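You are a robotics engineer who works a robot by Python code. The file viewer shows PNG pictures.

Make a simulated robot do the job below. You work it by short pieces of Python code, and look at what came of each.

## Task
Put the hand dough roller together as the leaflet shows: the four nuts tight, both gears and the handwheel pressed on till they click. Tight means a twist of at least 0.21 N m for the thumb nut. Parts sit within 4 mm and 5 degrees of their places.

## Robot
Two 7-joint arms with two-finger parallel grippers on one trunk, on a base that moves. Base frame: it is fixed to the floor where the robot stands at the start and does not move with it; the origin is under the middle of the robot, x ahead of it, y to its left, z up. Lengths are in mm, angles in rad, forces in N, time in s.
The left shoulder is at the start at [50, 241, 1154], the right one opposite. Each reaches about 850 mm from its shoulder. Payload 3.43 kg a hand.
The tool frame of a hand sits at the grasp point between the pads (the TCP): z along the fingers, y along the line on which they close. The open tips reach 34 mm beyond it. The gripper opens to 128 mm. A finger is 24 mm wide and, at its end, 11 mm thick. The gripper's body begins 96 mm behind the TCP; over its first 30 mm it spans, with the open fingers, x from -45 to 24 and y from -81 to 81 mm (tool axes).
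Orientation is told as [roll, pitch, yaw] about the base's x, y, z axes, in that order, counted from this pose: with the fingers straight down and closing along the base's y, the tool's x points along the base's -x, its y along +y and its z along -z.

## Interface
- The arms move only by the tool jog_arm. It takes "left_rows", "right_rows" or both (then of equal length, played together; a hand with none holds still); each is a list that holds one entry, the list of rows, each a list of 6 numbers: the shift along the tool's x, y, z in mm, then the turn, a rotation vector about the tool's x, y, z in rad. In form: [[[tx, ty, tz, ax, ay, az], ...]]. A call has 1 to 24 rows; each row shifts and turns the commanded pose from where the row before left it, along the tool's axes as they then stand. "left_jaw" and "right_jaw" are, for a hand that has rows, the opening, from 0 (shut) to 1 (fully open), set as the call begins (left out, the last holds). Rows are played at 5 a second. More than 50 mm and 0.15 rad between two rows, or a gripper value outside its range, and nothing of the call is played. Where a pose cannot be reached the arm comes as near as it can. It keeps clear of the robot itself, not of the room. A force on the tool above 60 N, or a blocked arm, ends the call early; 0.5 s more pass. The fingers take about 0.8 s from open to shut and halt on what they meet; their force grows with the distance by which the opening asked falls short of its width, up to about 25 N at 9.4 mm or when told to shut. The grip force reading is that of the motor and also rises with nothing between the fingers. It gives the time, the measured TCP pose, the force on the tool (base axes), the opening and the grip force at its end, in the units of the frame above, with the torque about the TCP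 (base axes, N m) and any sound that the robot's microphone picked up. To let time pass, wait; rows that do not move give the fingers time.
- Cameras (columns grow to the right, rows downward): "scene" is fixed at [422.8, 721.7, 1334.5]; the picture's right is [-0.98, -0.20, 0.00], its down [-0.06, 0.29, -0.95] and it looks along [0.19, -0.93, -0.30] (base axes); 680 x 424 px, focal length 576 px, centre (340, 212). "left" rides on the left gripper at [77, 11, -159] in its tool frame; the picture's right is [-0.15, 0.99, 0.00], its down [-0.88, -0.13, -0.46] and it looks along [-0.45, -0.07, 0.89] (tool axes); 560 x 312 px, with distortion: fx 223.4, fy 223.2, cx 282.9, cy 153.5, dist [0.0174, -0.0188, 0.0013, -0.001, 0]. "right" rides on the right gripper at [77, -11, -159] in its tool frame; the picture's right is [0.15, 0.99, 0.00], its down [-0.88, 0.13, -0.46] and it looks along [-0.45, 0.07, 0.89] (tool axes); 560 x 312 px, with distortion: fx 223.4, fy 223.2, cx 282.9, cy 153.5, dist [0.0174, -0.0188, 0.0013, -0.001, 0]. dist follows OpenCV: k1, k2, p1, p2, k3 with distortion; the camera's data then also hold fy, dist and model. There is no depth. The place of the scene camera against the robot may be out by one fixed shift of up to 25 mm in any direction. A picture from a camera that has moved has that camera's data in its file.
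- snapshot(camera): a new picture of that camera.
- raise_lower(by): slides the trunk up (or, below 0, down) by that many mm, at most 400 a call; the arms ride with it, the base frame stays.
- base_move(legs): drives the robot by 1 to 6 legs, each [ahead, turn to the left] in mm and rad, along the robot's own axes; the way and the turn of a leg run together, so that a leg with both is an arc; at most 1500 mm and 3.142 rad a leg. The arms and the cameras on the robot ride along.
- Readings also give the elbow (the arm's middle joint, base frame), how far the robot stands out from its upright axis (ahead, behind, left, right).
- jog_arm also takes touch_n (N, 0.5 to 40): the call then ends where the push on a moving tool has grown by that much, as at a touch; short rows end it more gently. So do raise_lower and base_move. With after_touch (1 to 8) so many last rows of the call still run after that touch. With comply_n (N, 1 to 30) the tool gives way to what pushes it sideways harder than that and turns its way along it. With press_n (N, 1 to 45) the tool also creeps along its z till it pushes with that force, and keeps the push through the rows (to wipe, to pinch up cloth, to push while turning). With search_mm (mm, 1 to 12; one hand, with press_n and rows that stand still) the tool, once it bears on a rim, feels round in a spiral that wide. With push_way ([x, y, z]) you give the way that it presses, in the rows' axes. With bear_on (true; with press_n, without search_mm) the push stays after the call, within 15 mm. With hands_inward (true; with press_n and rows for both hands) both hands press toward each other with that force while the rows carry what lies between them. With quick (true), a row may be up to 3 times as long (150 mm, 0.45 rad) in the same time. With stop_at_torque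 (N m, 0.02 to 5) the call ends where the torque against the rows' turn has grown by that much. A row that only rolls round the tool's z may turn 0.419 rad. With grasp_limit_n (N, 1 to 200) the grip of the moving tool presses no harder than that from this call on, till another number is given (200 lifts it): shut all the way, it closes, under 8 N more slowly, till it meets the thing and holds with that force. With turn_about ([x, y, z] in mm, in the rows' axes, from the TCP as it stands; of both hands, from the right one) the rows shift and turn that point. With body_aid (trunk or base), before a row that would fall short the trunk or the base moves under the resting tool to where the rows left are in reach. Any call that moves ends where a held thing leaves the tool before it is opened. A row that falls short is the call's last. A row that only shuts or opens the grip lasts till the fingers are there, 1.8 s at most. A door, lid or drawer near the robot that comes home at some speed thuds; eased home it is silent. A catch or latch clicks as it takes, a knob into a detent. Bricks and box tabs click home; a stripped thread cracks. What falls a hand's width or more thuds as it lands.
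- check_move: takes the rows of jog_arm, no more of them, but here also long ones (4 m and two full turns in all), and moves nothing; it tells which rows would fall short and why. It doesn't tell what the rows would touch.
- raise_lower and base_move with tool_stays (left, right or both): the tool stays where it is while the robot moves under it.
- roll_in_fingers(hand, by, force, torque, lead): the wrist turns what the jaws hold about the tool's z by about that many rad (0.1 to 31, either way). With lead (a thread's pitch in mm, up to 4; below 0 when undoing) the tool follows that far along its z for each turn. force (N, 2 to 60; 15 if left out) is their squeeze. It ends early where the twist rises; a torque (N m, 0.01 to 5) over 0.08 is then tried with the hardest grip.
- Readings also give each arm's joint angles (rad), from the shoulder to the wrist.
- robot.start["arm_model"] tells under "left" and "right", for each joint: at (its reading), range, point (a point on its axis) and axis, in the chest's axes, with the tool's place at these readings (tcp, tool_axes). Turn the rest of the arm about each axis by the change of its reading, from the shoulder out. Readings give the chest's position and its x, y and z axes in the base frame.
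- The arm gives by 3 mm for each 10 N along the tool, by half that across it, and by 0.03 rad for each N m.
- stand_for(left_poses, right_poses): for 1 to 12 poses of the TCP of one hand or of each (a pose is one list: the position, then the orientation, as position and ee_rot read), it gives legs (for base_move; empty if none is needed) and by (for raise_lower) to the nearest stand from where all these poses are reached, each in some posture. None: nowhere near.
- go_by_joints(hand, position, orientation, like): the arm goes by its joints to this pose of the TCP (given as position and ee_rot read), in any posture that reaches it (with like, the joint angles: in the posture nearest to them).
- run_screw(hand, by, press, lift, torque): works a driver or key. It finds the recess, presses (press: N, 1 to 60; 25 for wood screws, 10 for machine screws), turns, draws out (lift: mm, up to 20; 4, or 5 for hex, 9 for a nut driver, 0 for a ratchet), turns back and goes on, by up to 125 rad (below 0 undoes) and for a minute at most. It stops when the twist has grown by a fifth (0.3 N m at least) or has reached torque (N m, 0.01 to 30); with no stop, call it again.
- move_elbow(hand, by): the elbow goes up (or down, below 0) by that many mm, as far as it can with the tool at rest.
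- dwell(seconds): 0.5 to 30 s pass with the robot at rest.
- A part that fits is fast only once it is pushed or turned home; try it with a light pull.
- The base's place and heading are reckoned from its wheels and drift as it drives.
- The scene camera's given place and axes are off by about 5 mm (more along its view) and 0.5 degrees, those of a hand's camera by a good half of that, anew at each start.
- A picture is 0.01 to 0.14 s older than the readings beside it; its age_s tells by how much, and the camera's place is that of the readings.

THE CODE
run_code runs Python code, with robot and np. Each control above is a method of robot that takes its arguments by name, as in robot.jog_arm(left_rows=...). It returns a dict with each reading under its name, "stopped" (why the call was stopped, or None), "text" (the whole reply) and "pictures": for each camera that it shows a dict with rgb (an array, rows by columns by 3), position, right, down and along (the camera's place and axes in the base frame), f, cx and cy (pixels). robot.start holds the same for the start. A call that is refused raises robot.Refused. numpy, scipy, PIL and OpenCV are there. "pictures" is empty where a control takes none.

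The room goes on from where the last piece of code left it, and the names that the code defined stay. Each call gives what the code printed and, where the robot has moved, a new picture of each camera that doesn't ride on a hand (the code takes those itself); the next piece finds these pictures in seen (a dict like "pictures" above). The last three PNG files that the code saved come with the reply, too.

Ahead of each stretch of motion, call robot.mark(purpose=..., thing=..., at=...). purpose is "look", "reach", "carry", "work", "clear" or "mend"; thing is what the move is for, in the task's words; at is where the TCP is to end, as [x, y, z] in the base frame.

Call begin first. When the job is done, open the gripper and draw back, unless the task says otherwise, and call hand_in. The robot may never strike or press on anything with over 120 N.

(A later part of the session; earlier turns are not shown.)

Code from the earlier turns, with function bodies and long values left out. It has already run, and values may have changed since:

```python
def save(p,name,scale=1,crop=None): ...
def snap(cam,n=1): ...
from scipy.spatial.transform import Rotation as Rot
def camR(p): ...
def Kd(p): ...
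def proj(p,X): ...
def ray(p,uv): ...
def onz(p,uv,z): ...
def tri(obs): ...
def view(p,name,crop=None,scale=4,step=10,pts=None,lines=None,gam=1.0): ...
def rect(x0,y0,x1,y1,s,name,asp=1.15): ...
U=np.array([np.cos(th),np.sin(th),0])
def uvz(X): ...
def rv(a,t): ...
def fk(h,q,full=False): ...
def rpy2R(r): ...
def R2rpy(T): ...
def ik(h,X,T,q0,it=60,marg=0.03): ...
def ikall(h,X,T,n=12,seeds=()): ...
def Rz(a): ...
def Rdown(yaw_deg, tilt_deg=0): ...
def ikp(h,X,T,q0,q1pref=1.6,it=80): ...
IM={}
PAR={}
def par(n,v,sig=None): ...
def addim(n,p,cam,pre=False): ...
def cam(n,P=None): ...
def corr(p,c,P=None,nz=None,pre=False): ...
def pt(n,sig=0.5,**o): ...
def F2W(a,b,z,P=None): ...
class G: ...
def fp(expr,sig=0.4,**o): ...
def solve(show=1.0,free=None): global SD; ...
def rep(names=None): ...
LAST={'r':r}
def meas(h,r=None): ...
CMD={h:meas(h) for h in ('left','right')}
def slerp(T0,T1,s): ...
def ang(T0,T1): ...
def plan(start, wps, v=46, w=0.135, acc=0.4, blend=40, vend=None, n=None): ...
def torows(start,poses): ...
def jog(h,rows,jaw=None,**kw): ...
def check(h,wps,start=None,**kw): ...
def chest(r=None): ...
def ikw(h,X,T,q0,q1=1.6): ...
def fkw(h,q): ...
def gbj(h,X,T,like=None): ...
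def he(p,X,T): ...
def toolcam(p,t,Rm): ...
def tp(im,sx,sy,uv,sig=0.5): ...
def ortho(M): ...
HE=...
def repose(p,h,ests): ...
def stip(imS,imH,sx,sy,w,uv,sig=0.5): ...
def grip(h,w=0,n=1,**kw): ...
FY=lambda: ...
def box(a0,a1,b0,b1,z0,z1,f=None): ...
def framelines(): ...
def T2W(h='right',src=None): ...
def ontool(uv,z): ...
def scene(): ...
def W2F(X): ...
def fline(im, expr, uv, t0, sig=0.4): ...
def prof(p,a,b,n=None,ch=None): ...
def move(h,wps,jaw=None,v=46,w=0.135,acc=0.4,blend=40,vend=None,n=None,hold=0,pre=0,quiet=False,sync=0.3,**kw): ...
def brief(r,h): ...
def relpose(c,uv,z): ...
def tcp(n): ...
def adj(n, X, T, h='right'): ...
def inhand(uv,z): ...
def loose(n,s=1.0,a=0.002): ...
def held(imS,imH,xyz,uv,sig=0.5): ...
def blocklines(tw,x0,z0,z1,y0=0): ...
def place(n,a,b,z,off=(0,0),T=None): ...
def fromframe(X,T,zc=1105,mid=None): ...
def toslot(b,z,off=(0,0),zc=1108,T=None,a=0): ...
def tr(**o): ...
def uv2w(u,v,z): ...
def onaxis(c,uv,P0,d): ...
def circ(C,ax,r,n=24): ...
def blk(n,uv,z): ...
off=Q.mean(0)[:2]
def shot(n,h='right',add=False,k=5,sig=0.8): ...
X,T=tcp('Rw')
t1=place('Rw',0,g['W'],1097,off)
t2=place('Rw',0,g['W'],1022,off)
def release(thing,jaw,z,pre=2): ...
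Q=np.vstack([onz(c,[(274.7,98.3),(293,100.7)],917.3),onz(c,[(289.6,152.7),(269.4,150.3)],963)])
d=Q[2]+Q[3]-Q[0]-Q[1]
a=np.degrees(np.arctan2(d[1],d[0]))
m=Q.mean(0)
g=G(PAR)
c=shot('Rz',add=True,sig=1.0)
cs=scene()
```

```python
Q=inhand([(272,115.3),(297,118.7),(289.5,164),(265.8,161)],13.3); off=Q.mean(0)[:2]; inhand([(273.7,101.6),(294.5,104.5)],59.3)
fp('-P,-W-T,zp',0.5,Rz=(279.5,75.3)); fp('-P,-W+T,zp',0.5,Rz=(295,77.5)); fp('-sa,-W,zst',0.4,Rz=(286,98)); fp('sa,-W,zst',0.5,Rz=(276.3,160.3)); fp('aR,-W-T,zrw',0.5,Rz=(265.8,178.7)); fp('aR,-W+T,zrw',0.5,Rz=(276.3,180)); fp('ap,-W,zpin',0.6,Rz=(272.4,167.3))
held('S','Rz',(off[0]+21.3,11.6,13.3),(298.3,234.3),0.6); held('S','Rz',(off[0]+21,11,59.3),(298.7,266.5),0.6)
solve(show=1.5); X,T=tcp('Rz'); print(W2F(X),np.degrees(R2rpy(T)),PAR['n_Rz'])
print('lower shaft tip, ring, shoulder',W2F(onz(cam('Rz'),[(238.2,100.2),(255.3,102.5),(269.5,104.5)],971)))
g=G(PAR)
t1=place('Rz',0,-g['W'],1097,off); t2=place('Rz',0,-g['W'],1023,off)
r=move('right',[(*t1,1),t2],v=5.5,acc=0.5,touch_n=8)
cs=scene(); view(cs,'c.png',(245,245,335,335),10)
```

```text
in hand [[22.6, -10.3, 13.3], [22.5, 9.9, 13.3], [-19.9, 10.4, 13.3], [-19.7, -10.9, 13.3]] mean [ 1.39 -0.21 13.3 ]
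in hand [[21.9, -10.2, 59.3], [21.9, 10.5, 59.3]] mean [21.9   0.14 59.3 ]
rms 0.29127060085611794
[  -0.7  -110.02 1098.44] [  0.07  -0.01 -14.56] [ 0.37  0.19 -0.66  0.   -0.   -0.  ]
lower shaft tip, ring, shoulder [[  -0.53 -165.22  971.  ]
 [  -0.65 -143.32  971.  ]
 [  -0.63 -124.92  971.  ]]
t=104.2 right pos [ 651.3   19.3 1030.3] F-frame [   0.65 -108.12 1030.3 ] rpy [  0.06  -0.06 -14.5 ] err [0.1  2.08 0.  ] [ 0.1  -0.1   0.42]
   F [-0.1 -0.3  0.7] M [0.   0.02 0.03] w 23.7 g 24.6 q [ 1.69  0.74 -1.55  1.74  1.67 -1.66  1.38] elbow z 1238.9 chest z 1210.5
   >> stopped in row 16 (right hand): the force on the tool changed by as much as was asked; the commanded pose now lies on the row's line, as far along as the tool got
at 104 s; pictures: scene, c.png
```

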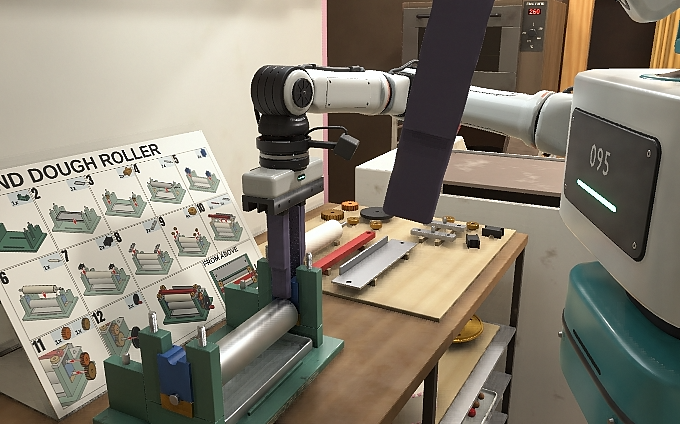

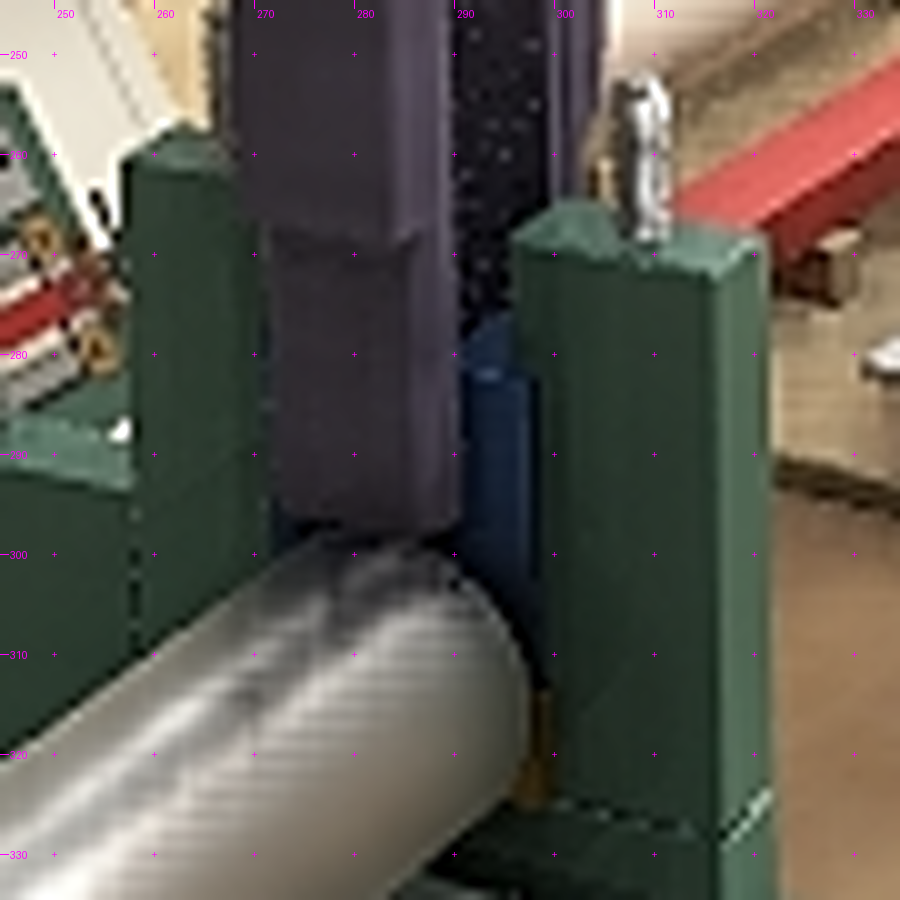

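```python
c=cam('Ro'); E=onz(c,[(360.5,38.3),(318.5,196.5)],961.5); Q=onz(c,[(338.5,37),(381.5,43),(306,186)],939.5); print(E,Q)
d=E[1]-E[0]; a=np.degrees(np.arctan2(-d[0],d[1])); print(a,np.linalg.norm(d))
m=np.array([710.6,-322.6,939.5]); Tc=Rdown(71.5)
release('second blue spacer block',33,1080)
robot.mark(purpose='reach',thing='cream roller',at=[709,-326,957])
X0,T0=CMD['right']
wps=[([X0[0],X0[1],1108],T0,20),([670,-180,1100],slerp(T0,Tc,0.65),80),([709.3,-326.4,1040],Tc)]
r=move('right',wps,jaw=62,v=49,sync=0)
c=shot('R1'); view(c,'a.png',(230,0,340,215),6)
```

```text
[[ 682.48 -413.67  961.5 ]
 [ 743.06 -233.28  961.5 ]] [[ 699.8  -418.38  939.5 ]
 [ 657.05 -404.71  939.5 ]
 [ 759.29 -236.94  939.5 ]]
-18.56486347161892 190.2873469983358
t=109.1 right pos [ 709.9 -326.6 1039.9] F-frame [ 145.32 -427.73 1039.9 ] rpy [ 0.11 -0.06 71.91] err [ 0.6 -0.2 -0.1] [0.09 0.09 0.41]
   F [-0.1  1.  -0.1] M [-0.02  0.02  0.02] w 61.6 g 0.1 q [ 1.63  1.16 -1.45  1.15  1.52 -1.75 -1.15] elbow z 1223.6 chest z 1213.3
R1 est-cmd [ 0.6   0.3  -0.21] [0.05 0.12 0.38]
at 109 s; pictures: scene, a.png
```

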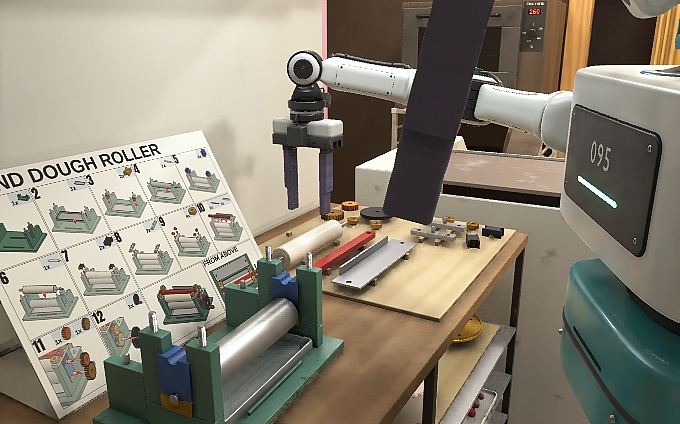

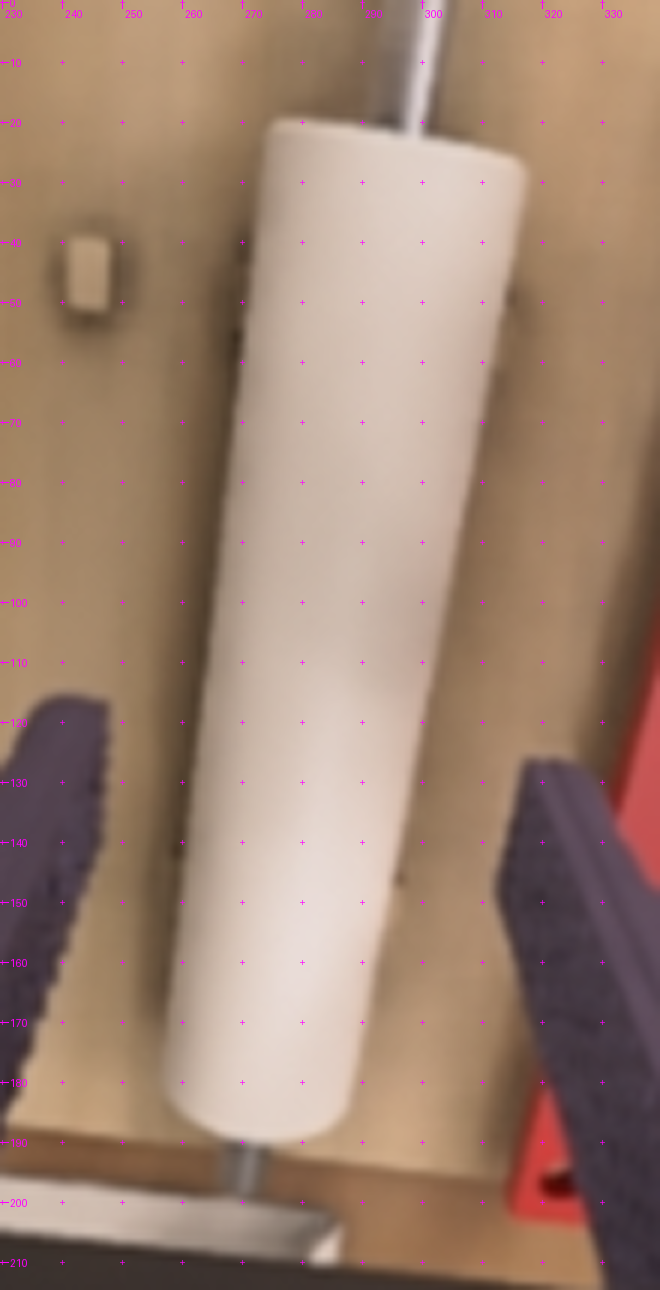

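```python
E=onz(c,[(296.5,22.2),(271.5,190.3)],961.5); Q=onz(c,[(274,21),(317.7,27.5),(257,179.5),(288,183)],939.5); e1=(Q[0]+Q[1])/2; e2=(Q[2]+Q[3])/2; d=e2-e1; a=np.degrees(np.arctan2(-d[0],d[1]))
Vd=d/np.linalg.norm(d); m=(e1+e2)/2; m=m+Vd*((E.mean(0)-m)@Vd); print(m,a,np.linalg.norm(E[1]-E[0]),np.linalg.norm(Q[0]-Q[1]))
Tc=Rdown(90+a); tg=adj('R1',m-3*Vd+[0,0,18],Tc)
r=move('right',[tg],v=25,sync=0,quiet=True); r=grip('right',0)
c1=shot('R2')
X0,T0=CMD['right']; Tt=Rdown(90+FY()); u0,v0,_=uvz(X0)
wps=[(X0+np.array([0,0,75])-U*5,T0,30),(uv2w(665,v0+15,1115),slerp(T0,Tt,0.7),70),(F2W(0,-3,1115),Tt)]
robot.mark(purpose='carry',thing='cream roller',at=F2W(0,-3,1036).tolist())
r=move('right',wps,v=45,sync=0)
c=shot('R3',add=True,sig=1.0); cs=scene(); view(c,'b.png',(190,0,380,220),6); view(cs,'c.png',(140,200,320,305),8)
```

```text
[ 708.49 -322.31  939.5 ] -18.453543104139474 191.60244998994216 44.42061796360094
t=112.0 right pos [ 708.2 -325.   956.5] F-frame [ 143.27 -426.61  956.5 ] rpy [-0.34 -0.11 71.28] err [ 0.66  0.15 -1.  ] [ 0.04 -0.26  0.07]
   F [ 0.2 -0.1  1.1] M [0.   0.02 0.01] w 43.4 g 24.7 q [ 1.5   1.2  -1.53  1.2   1.55 -1.53 -1.12] elbow z 1205.3 chest z 1213.0
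R2 est-cmd [ 0.45  0.3  -0.83] [ 0.03 -0.21  0.08]
t=115.8 right pos [ 675.9  122.9 1113.8] F-frame [  -1.92   -1.67 1113.8 ] rpy [-0.34  0.17 75.17] err [-1.52  1.78 -1.2 ] [-0.25 -0.29 -0.09]
   F [ 0.  -0.1 -6.5] M [-0.04  0.01  0.03] w 43.4 g 25.0 q [ 1.78  0.36 -1.45  1.37  1.73 -1.8  -0.15] elbow z 1274.0 chest z 1211.6
R3 est-cmd [-2.17  1.78 -1.49] [-0.21 -0.25 -0.09]
at 116 s; pictures: scene, b.png, c.png
```

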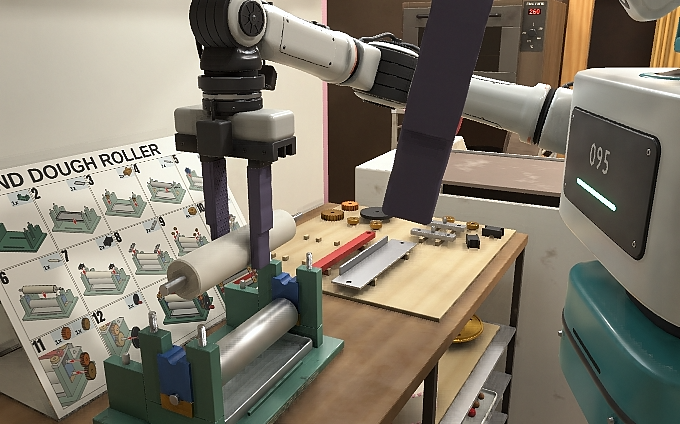

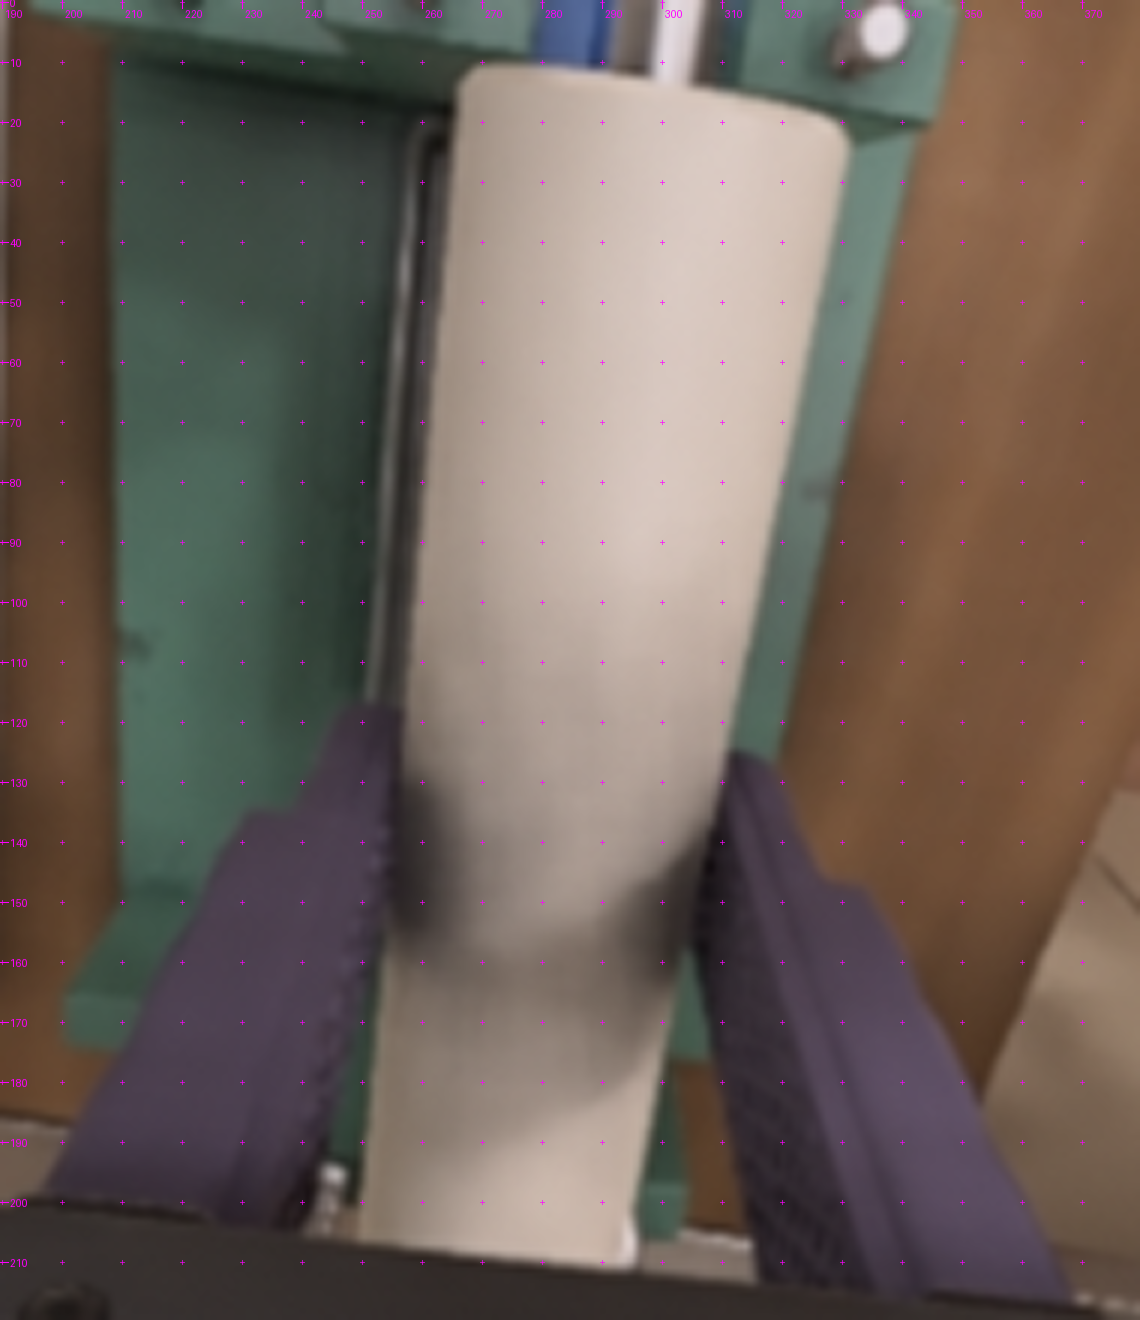

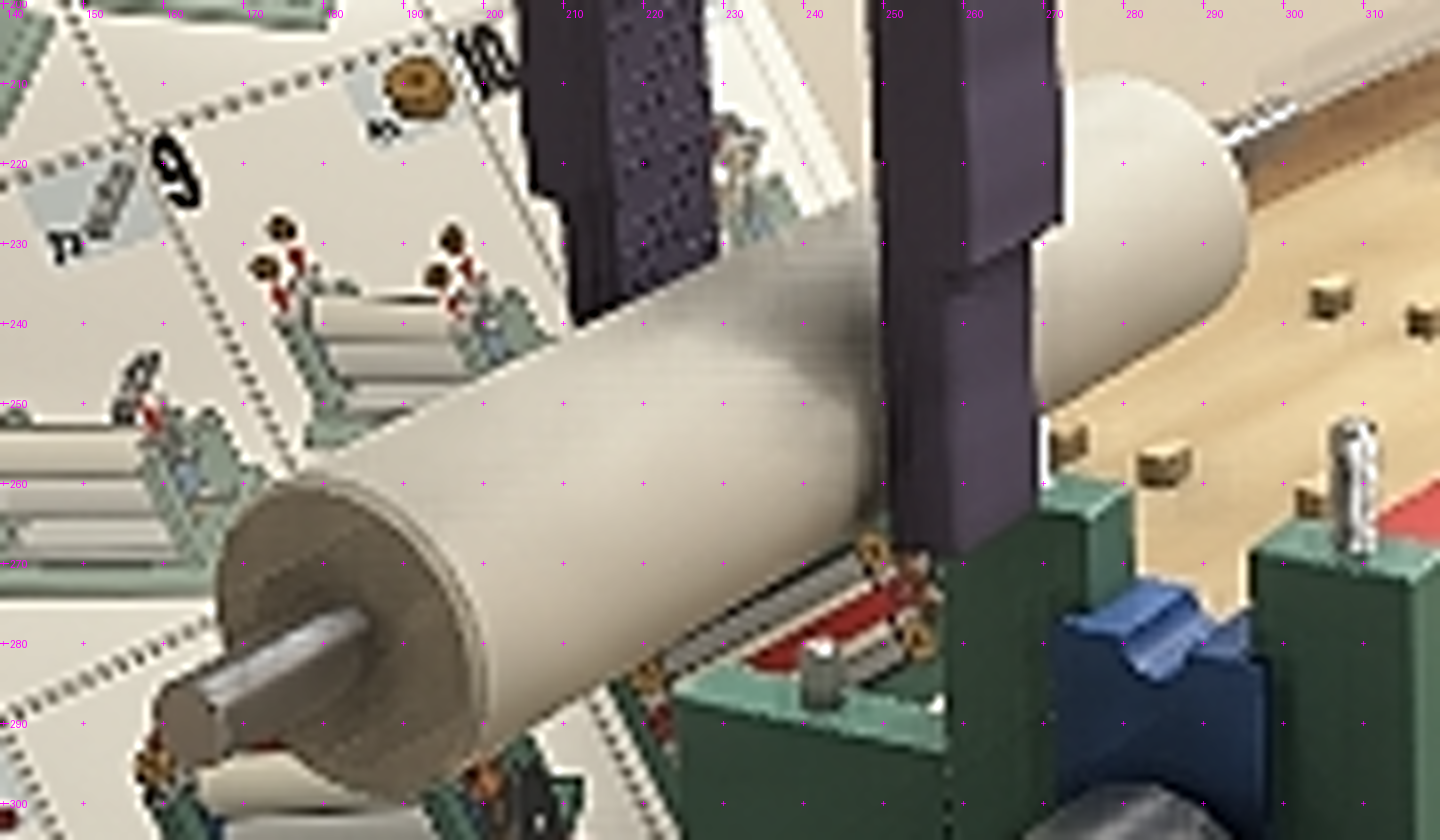

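```python
fp('-sa,-W,zst',0.5,R3=(336.8,5)); fp('-P,-W+T,zp',0.6,R3=(345.3,20.2)); pt('stainN',0.5,R3=(325.5,81.3)); pt('stainF',0.6,R3=(211.5,107.2)); fp('aR,W-T,zrw',0.7,R3=(200.3,165)); fp('-P,W-T,zp',0.7,R3=(304,197))
stip('S','R3',-1,1,43.4,(251.3,268),0.6)
solve(show=1.5); X,T=tcp('R3'); print(W2F(X),np.degrees(R2rpy(T)),PAR['n_R3'])
xr=inhand([(299,13.2)],-4.7)[0,0]; Q=inhand([(265.7,15),(331.3,24),(249.7,205),(293.5,209)],17.3)
cs=dict(cam('S'),rgb=cs['rgb'])
for uv in [(182.8,279.3),(163,290)]: print(onaxis(cs,uv,X+T@np.array([0,0,17.3]),T[:,0]))
off=(xr-95,0.2); Tt=Rdown(90+FY()-0.15)
t1=place('R3',0,0,1098,off,Tt); t2=place('R3',0,0,1062,off,Tt); t3=place('R3',0,0,1026,off,Tt)
r=move('right',[(*t1,8),t2],v=20,sync=0,quiet=True,vend=0.3)
r=move('right',[t3],v=4,acc=0.6,touch_n=8)
cs=scene(); view(cs,'c.png',(140,250,330,400),8); view(shot('R4'),'a.png',(190,0,380,120),6)
```

```text
rms 0.291696777561012
[  -1.66   -2.18 1113.25] [-0.25  0.12 75.23] [ 0.59 -0.47 -0.34  0.    0.    0.  ]
in hand [[92.2, -1.9, -4.7]] mean [92.19 -1.88 -4.7 ]
in hand [[90.1, -22.6, 17.3], [91.1, 22.3, 17.3], [-74.5, -21.6, 17.3], [-73.8, 22.9, 17.3]] mean [ 8.2   0.25 17.3 ]
(np.float64(-99.00093719192466), array([-0.  ,  0.37,  0.58]))
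(np.float64(-127.454930577041), array([0.  , 0.32, 0.51]))
t=120.0 right pos [ 678.6  121.2 1033.3] F-frame [   1.2    -2.61 1033.3 ] rpy [-0.06 -0.23 75.23] err [ 1.61 -0.53  0.  ] [ 0.03 -0.32  0.09]
   F [-0.7  0.6 -2.7] M [-0.05  0.02 -0.08] w 43.4 g 24.6 q [ 1.66  0.41 -1.51  1.45  1.64 -1.67 -0.14] elbow z 1238.6 chest z 1211.4
   >> stopped in row 11 (right hand): the force on the tool changed by as much as was asked; the commanded pose now lies on the row's line, as far along as the tool got
R4 est-cmd [ 0.91 -1.01  0.82] [ 0.05 -0.27  0.01]
at 120 s; pictures: scene, c.png, a.png
```

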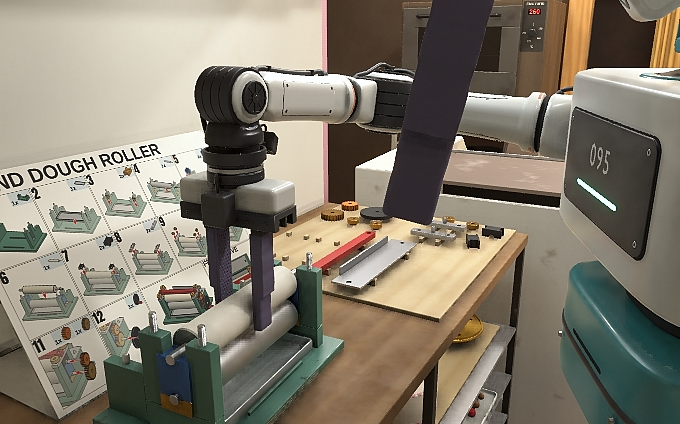

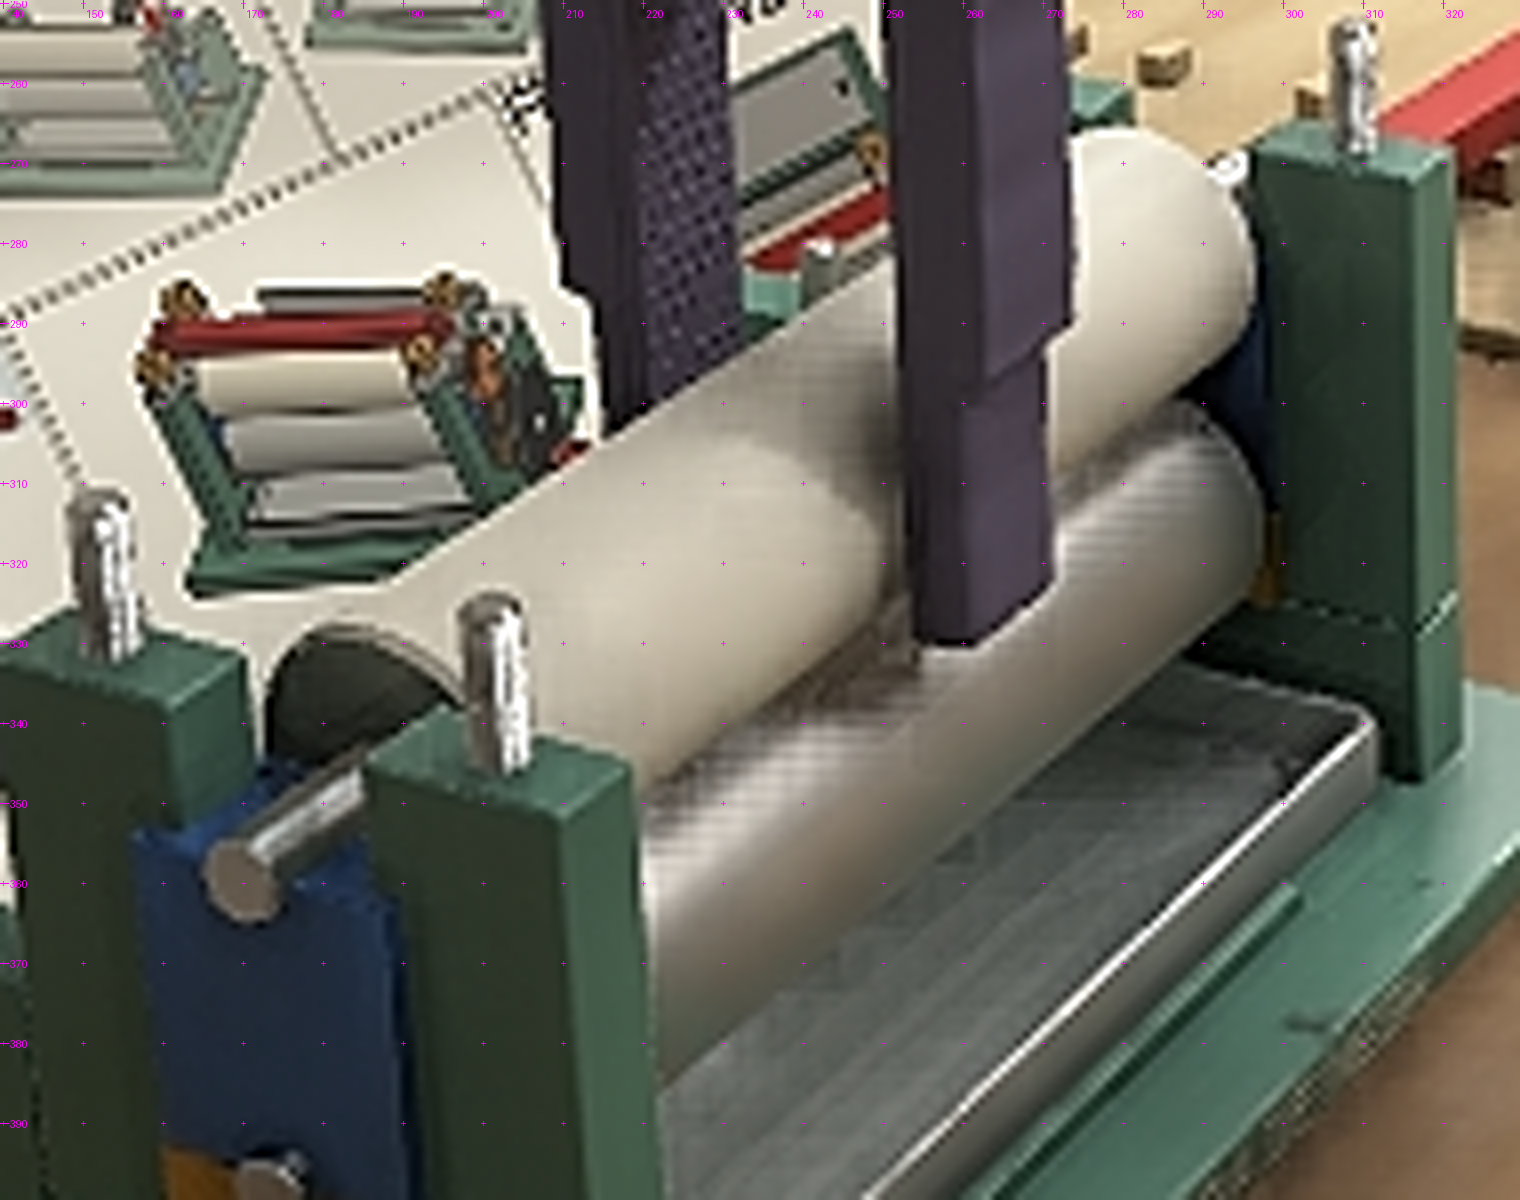

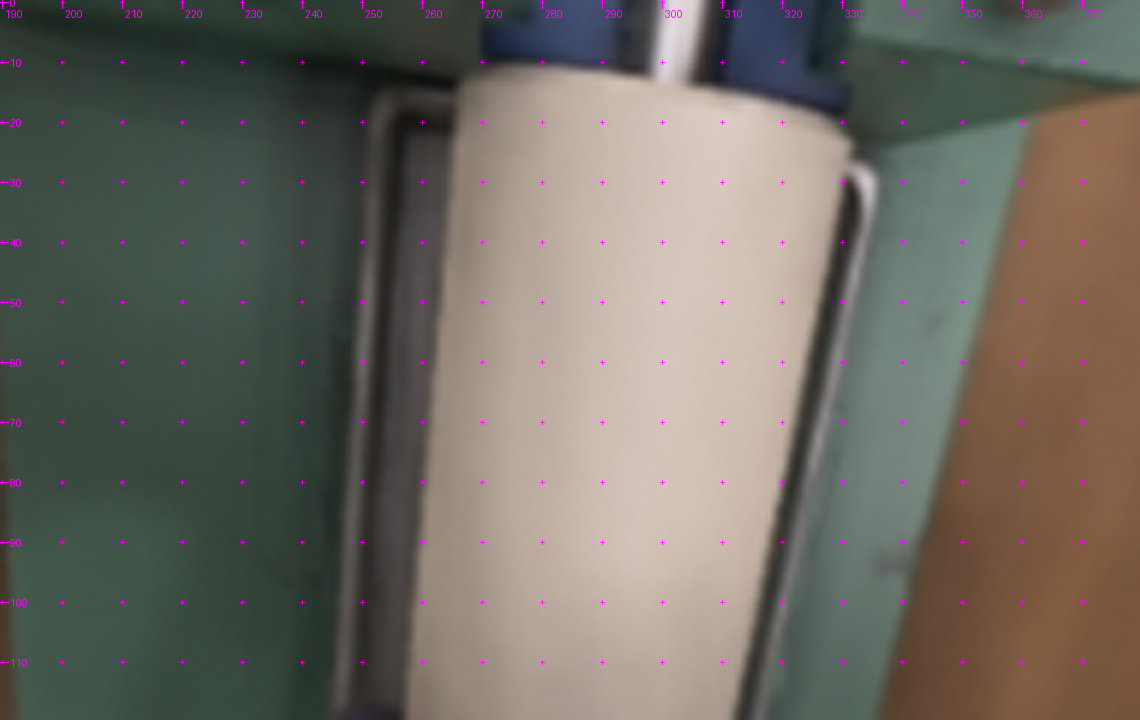

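```python
release('cream roller',60,1085)
robot.mark(purpose='reach',thing='black top block',at=[396,-432,961])
X0,T0=CMD['right']; Tk=Rdown(-85)
wps=[([X0[0],X0[1],1112],T0,20),(F2W(-60,-190,1105),slerp(T0,Tk,0.35),70),([400,-420,1030],Rdown(-78),35),([396,-432,990],Tk)]
check('right',wps,v=49,w=0.145)
r=move('right',wps,jaw=31,v=49,w=0.145,sync=0)
c=shot('R5'); view(c,'a.png',(225,80,335,180),10); view(c,'b.png',None,3,step=20)
```

```text
22 rows: every row is in reach
t=126.9 right pos [ 397.8 -431.3  987.3] F-frame [-129.74 -608.38  987.3 ] rpy [  0.23   0.11 -84.8 ] err [ 1.8  0.7 -2.7] [ 0.13 -0.22  0.2 ]
   F [ 0.9 -0.2 -0.3] M [-0.02  0.02 -0.02] w 30.9 g 0.0 q [ 1.48  2.21 -1.49  1.91  1.63 -1.55  1.3 ] elbow z 1226.9 chest z 1211.5
R5 est-cmd [ 0.79  0.63 -2.61] [ 0.13 -0.19  0.2 ]
at 127 s; pictures: scene, a.png, b.png
```

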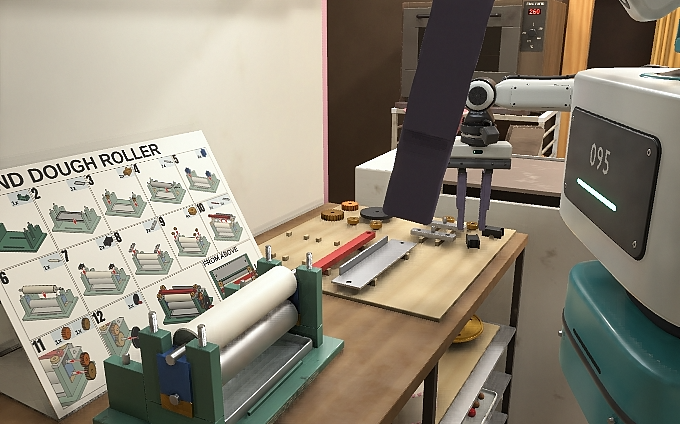

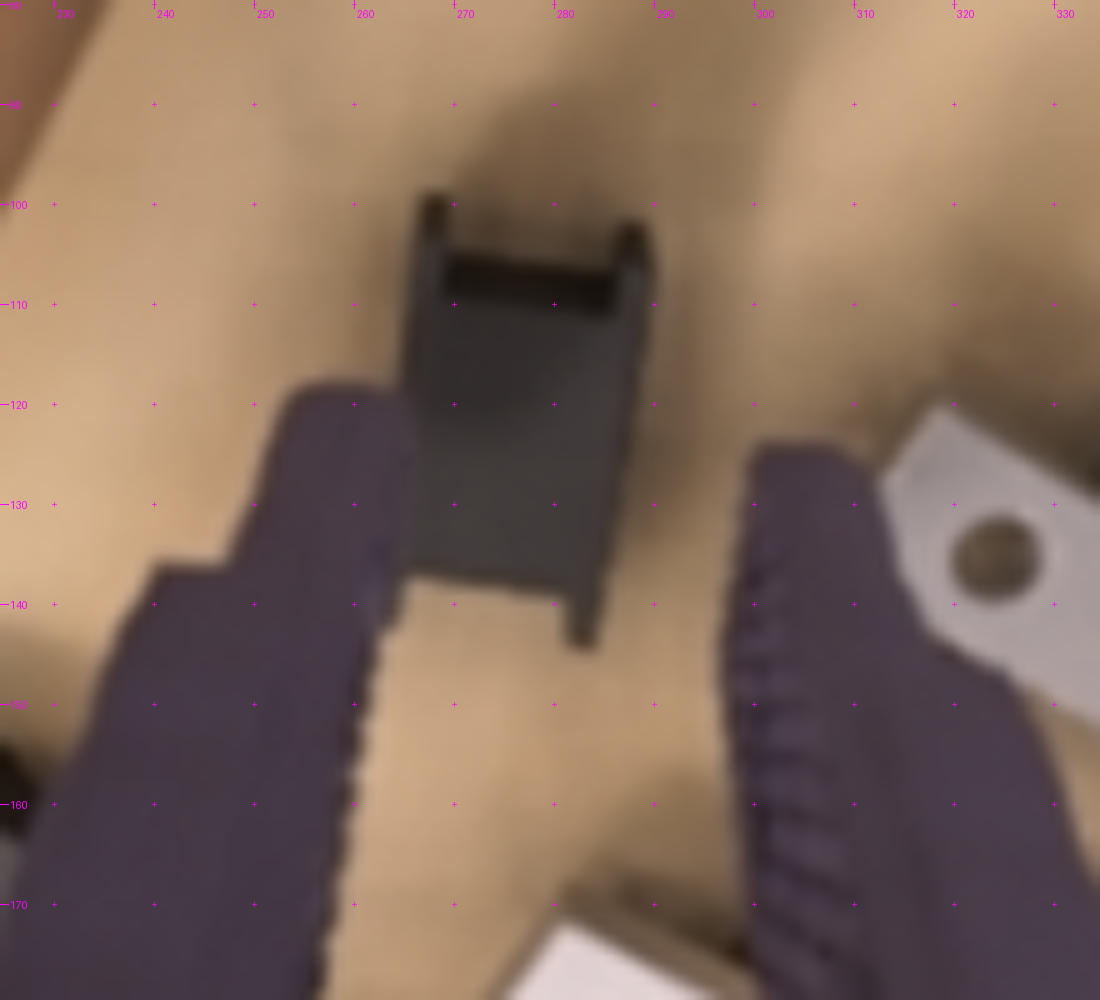

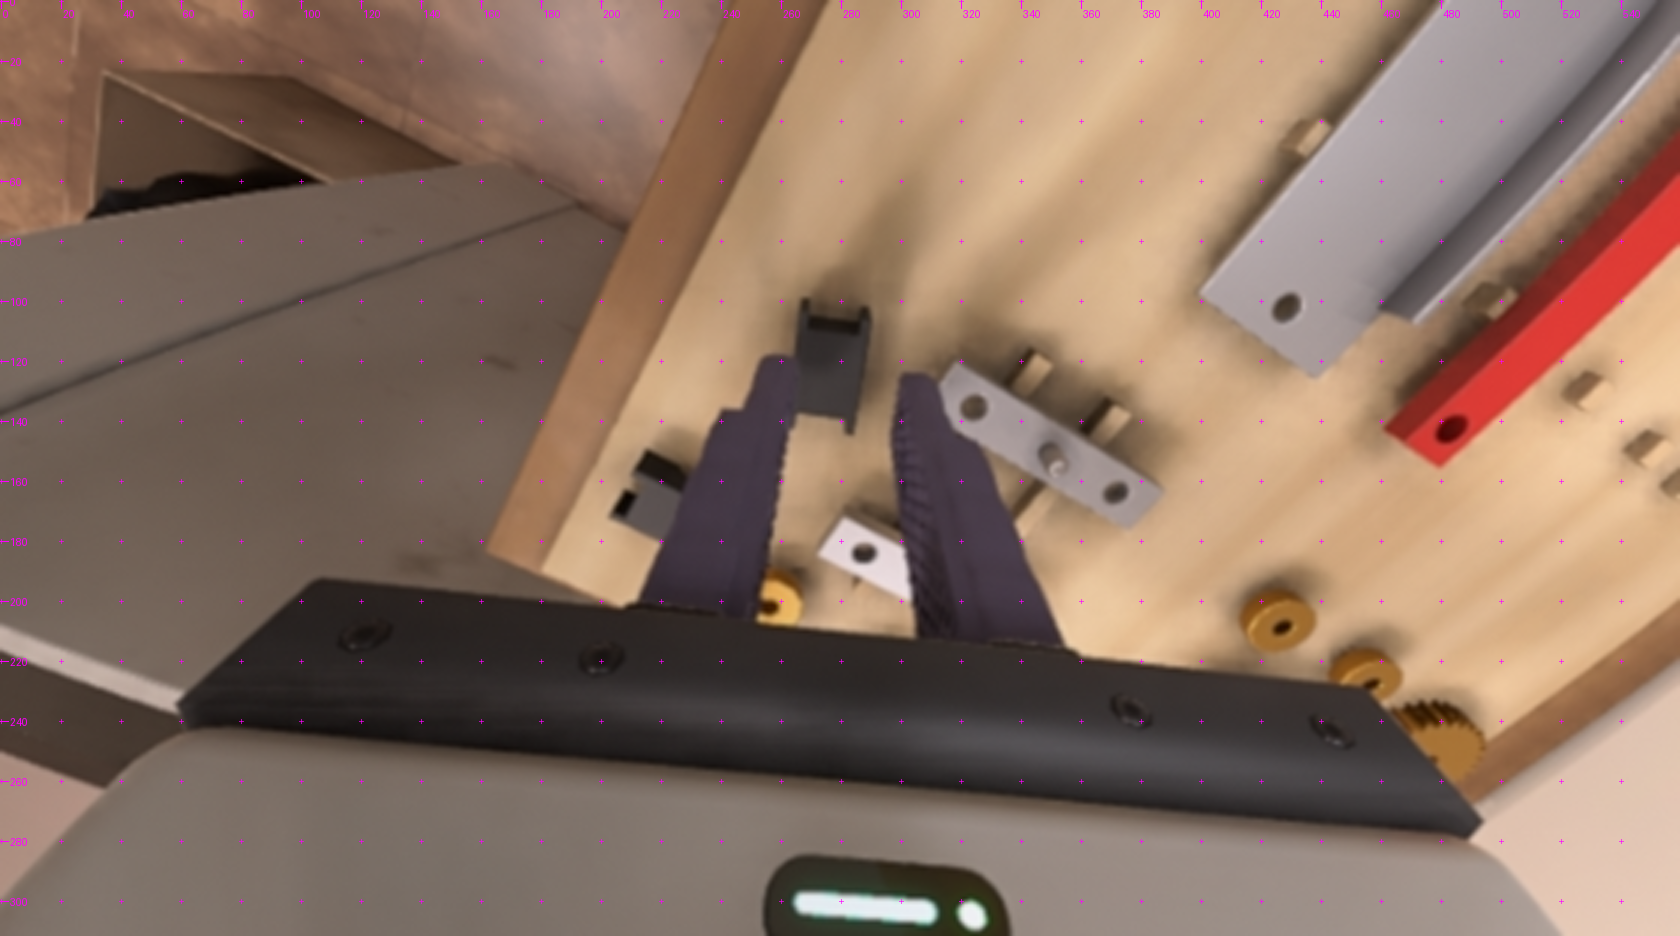

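```python
par('n_R5',np.zeros(6),[0.8]*3+[0.0015]*3)
for n,uv in dict(cap1n=(324.1,135.5),cap1f=(371.3,163.6),cap2n=(287.3,183.8),plateHR=(428.3,102),redHR=(483.5,142.6),nut4=(427.3,208.6),nut1=(256,201.7)).items(): pt(n,0.4,R5=uv)
solve(show=1.5); print(PAR['n_R5']); rep(['c_right','boardNL','boardNR','nut1'])
c=cam('R5'); Q=np.vstack([onz(c,[(267.9,99),(287.9,101.7)],917.3),onz(c,[(282.7,144.8),(262.7,142.7)],935)]); d=Q[2]+Q[3]-Q[0]-Q[1]; a=np.degrees(np.arctan2(d[1],d[0])); m=Q.mean(0); print(m,a,np.linalg.norm(d[:2])/2)
r=move('right',[adj('R5',[m[0],m[1],975],Rdown(a))+(6,),adj('R5',[m[0],m[1],961],Rdown(a))],v=12,sync=0,quiet=True); r=grip('right',0)
c=shot('R6'); view(c,'a.png',(245,100,315,170),11); view(scene(),'b.png',(450,215,510,260),16)
```

```text
rms 0.2900416713723528
[ 0.47 -0.31  0.35 -0.   -0.   -0.  ]
c_right [0.5427, -0.408, -0.6772, -0.0042, 0.0031, 0.0098] +- [0.3828, 0.4264, 0.5489, 0.0015, 0.0014, 0.0012]
boardNL [446.78 -95.08 916.88] +- [0.53 0.6  0.8 ]
boardNR [ 295.05 -546.9   917.44] +- [0.85 1.59 1.58]
nut1 [ 389.87 -534.87  931.3 ] +- [0.65 1.13 1.25]
[ 391.44 -431.89  926.15] -84.78172087320522 41.448148294715736
t=129.0 right pos [ 391.6 -432.3  963.3] F-frame [-135.26 -611.    963.3 ] rpy [  0.34   0.06 -84.68] err [ 0.63 -0.72  2.65] [ 0.2  -0.51  0.26]
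   F [-0.9  0.4  0.5] M [ 0.02 -0.04  0.  ] w 23.4 g 24.7 q [ 1.48  2.23 -1.58  1.92  1.6  -1.48  1.28] elbow z 1224.2 chest z 1207.6
R6 est-cmd [ 0.24 -0.74  2.52] [ 0.18 -0.5   0.23]
at 129 s; pictures: scene, a.png, b.png
```

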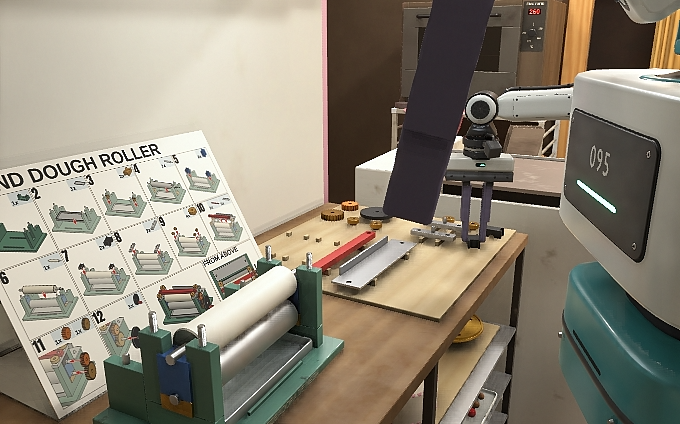

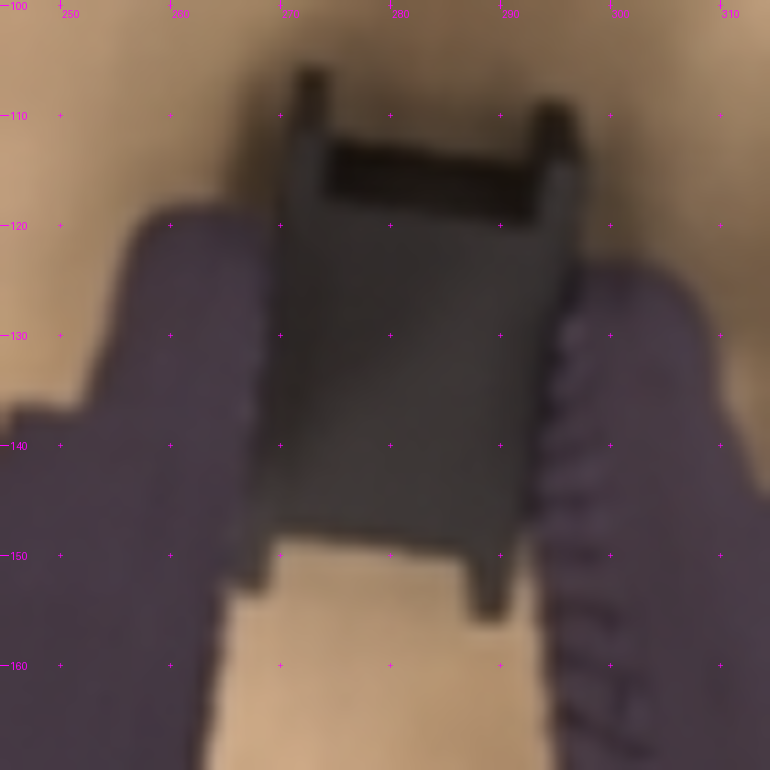

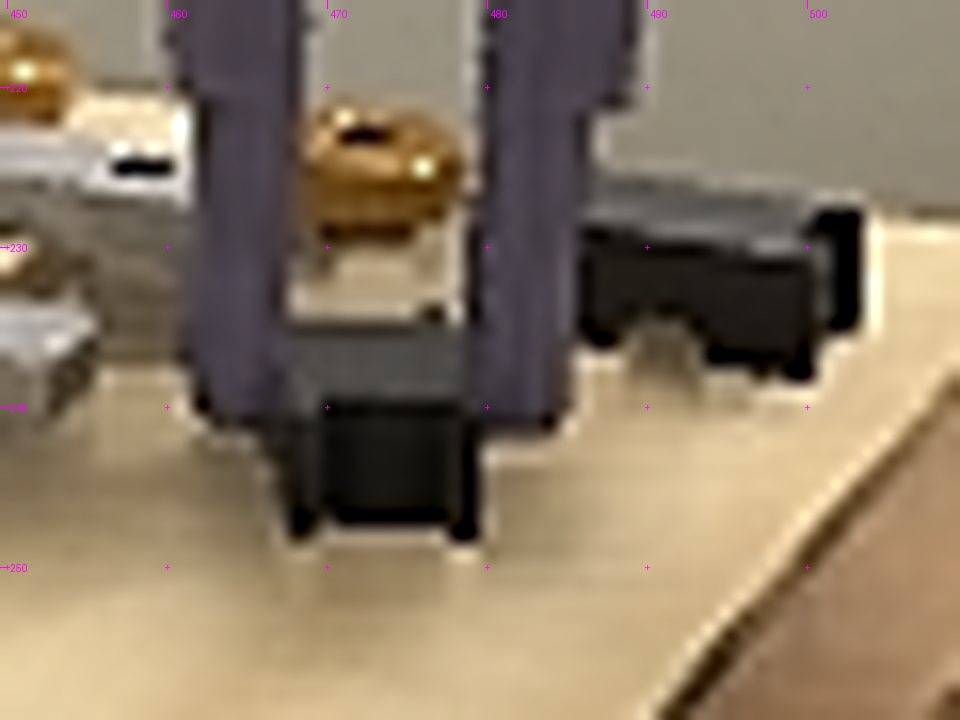

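```python
g=G(PAR); X0,T0=CMD['right']
robot.mark(purpose='carry',thing='black top block',at=F2W(0,g['W'],1074).tolist())
r=move('right',[(X0+[0,0,45],T0)],v=25,sync=0,vend=0.8)
c=shot('R7'); view(c,'a.png',(245,100,315,170),11)
Q=inhand([(272.5,111.3),(295.3,114),(288.8,156.3),(267,153.8)],28.3); inhand([(272.8,105.5),(294.7,108.7)],46)
```

```text
t=130.0 right pos [ 392.1 -431.9 1007.8] F-frame [-134.88 -610.48 1007.8 ] rpy [  0.34   0.06 -84.68] err [ 0.91  0.39 -0.25] [ 0.2  -0.51  0.26]
   F [0.1 0.7 0. ] M [0.02 0.02 0.  ] w 23.4 g 24.4 q [ 1.46  2.23 -1.42  1.91  1.66 -1.6   1.28] elbow z 1232.1 chest z 1207.6
R7 est-cmd [ 0.61  0.25 -0.8 ] [ 0.19 -0.46  0.25]
in hand [[21.4, -10.3, 28.3], [21.8, 9.5, 28.3], [-20.1, 10.2, 28.3], [-20.2, -10.6, 28.3]] mean [ 0.72 -0.27 28.3 ]
in hand [[21.6, -10.6, 46.0], [21.4, 10.1, 46.0]] mean [21.53 -0.28 46.  ]
at 130 s; pictures: scene, a.png
```

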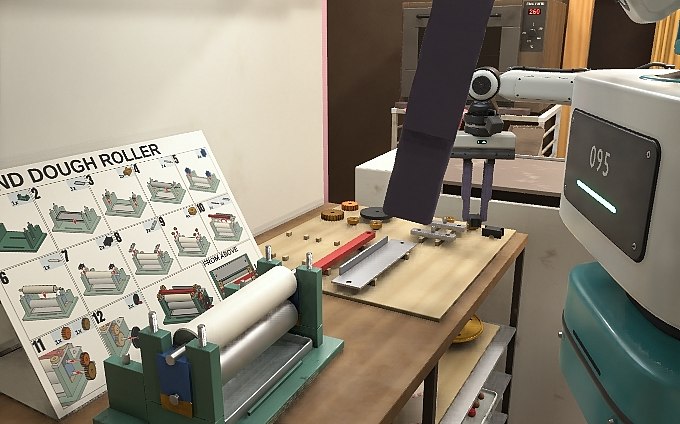

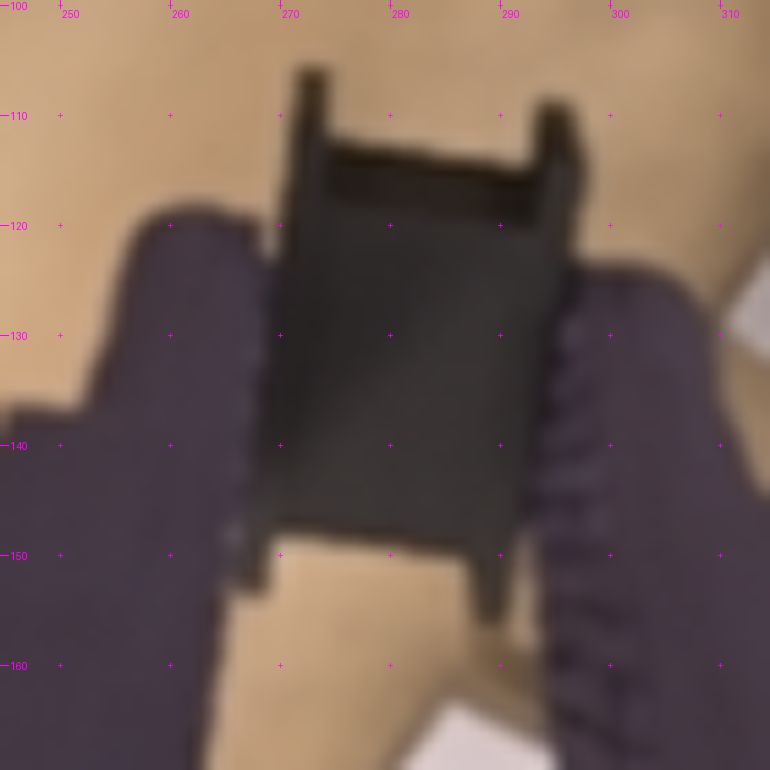

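```python
off=Q.mean(0)[:2]
r=move('right',toslot(g['W'],1087,off,zc=1118),v=46,sync=0)
c=shot('R8',add=True,sig=1.0); cs=scene()
view(c,'b.png',(230,60,330,200),9); view(cs,'c.png',(130,290,230,370),11)
```

```text
t=134.4 right pos [ 708.1  231.7 1087.8] F-frame [   1.58  111.73 1087.8 ] rpy [ -0.06  -0.23 -14.61] err [1.18 1.13 0.8 ] [-0.11 -0.21  0.15]
   F [0.4 0.6 0.7] M [-0.01  0.    0.  ] w 23.4 g 24.8 q [ 1.78 -0.03 -1.54  0.87  1.71 -1.72  1.29] elbow z 1276.1 chest z 1211.0
R8 est-cmd [0.98 0.68 0.53] [-0.1  -0.2   0.19]
at 134 s; pictures: scene, b.png, c.png
```

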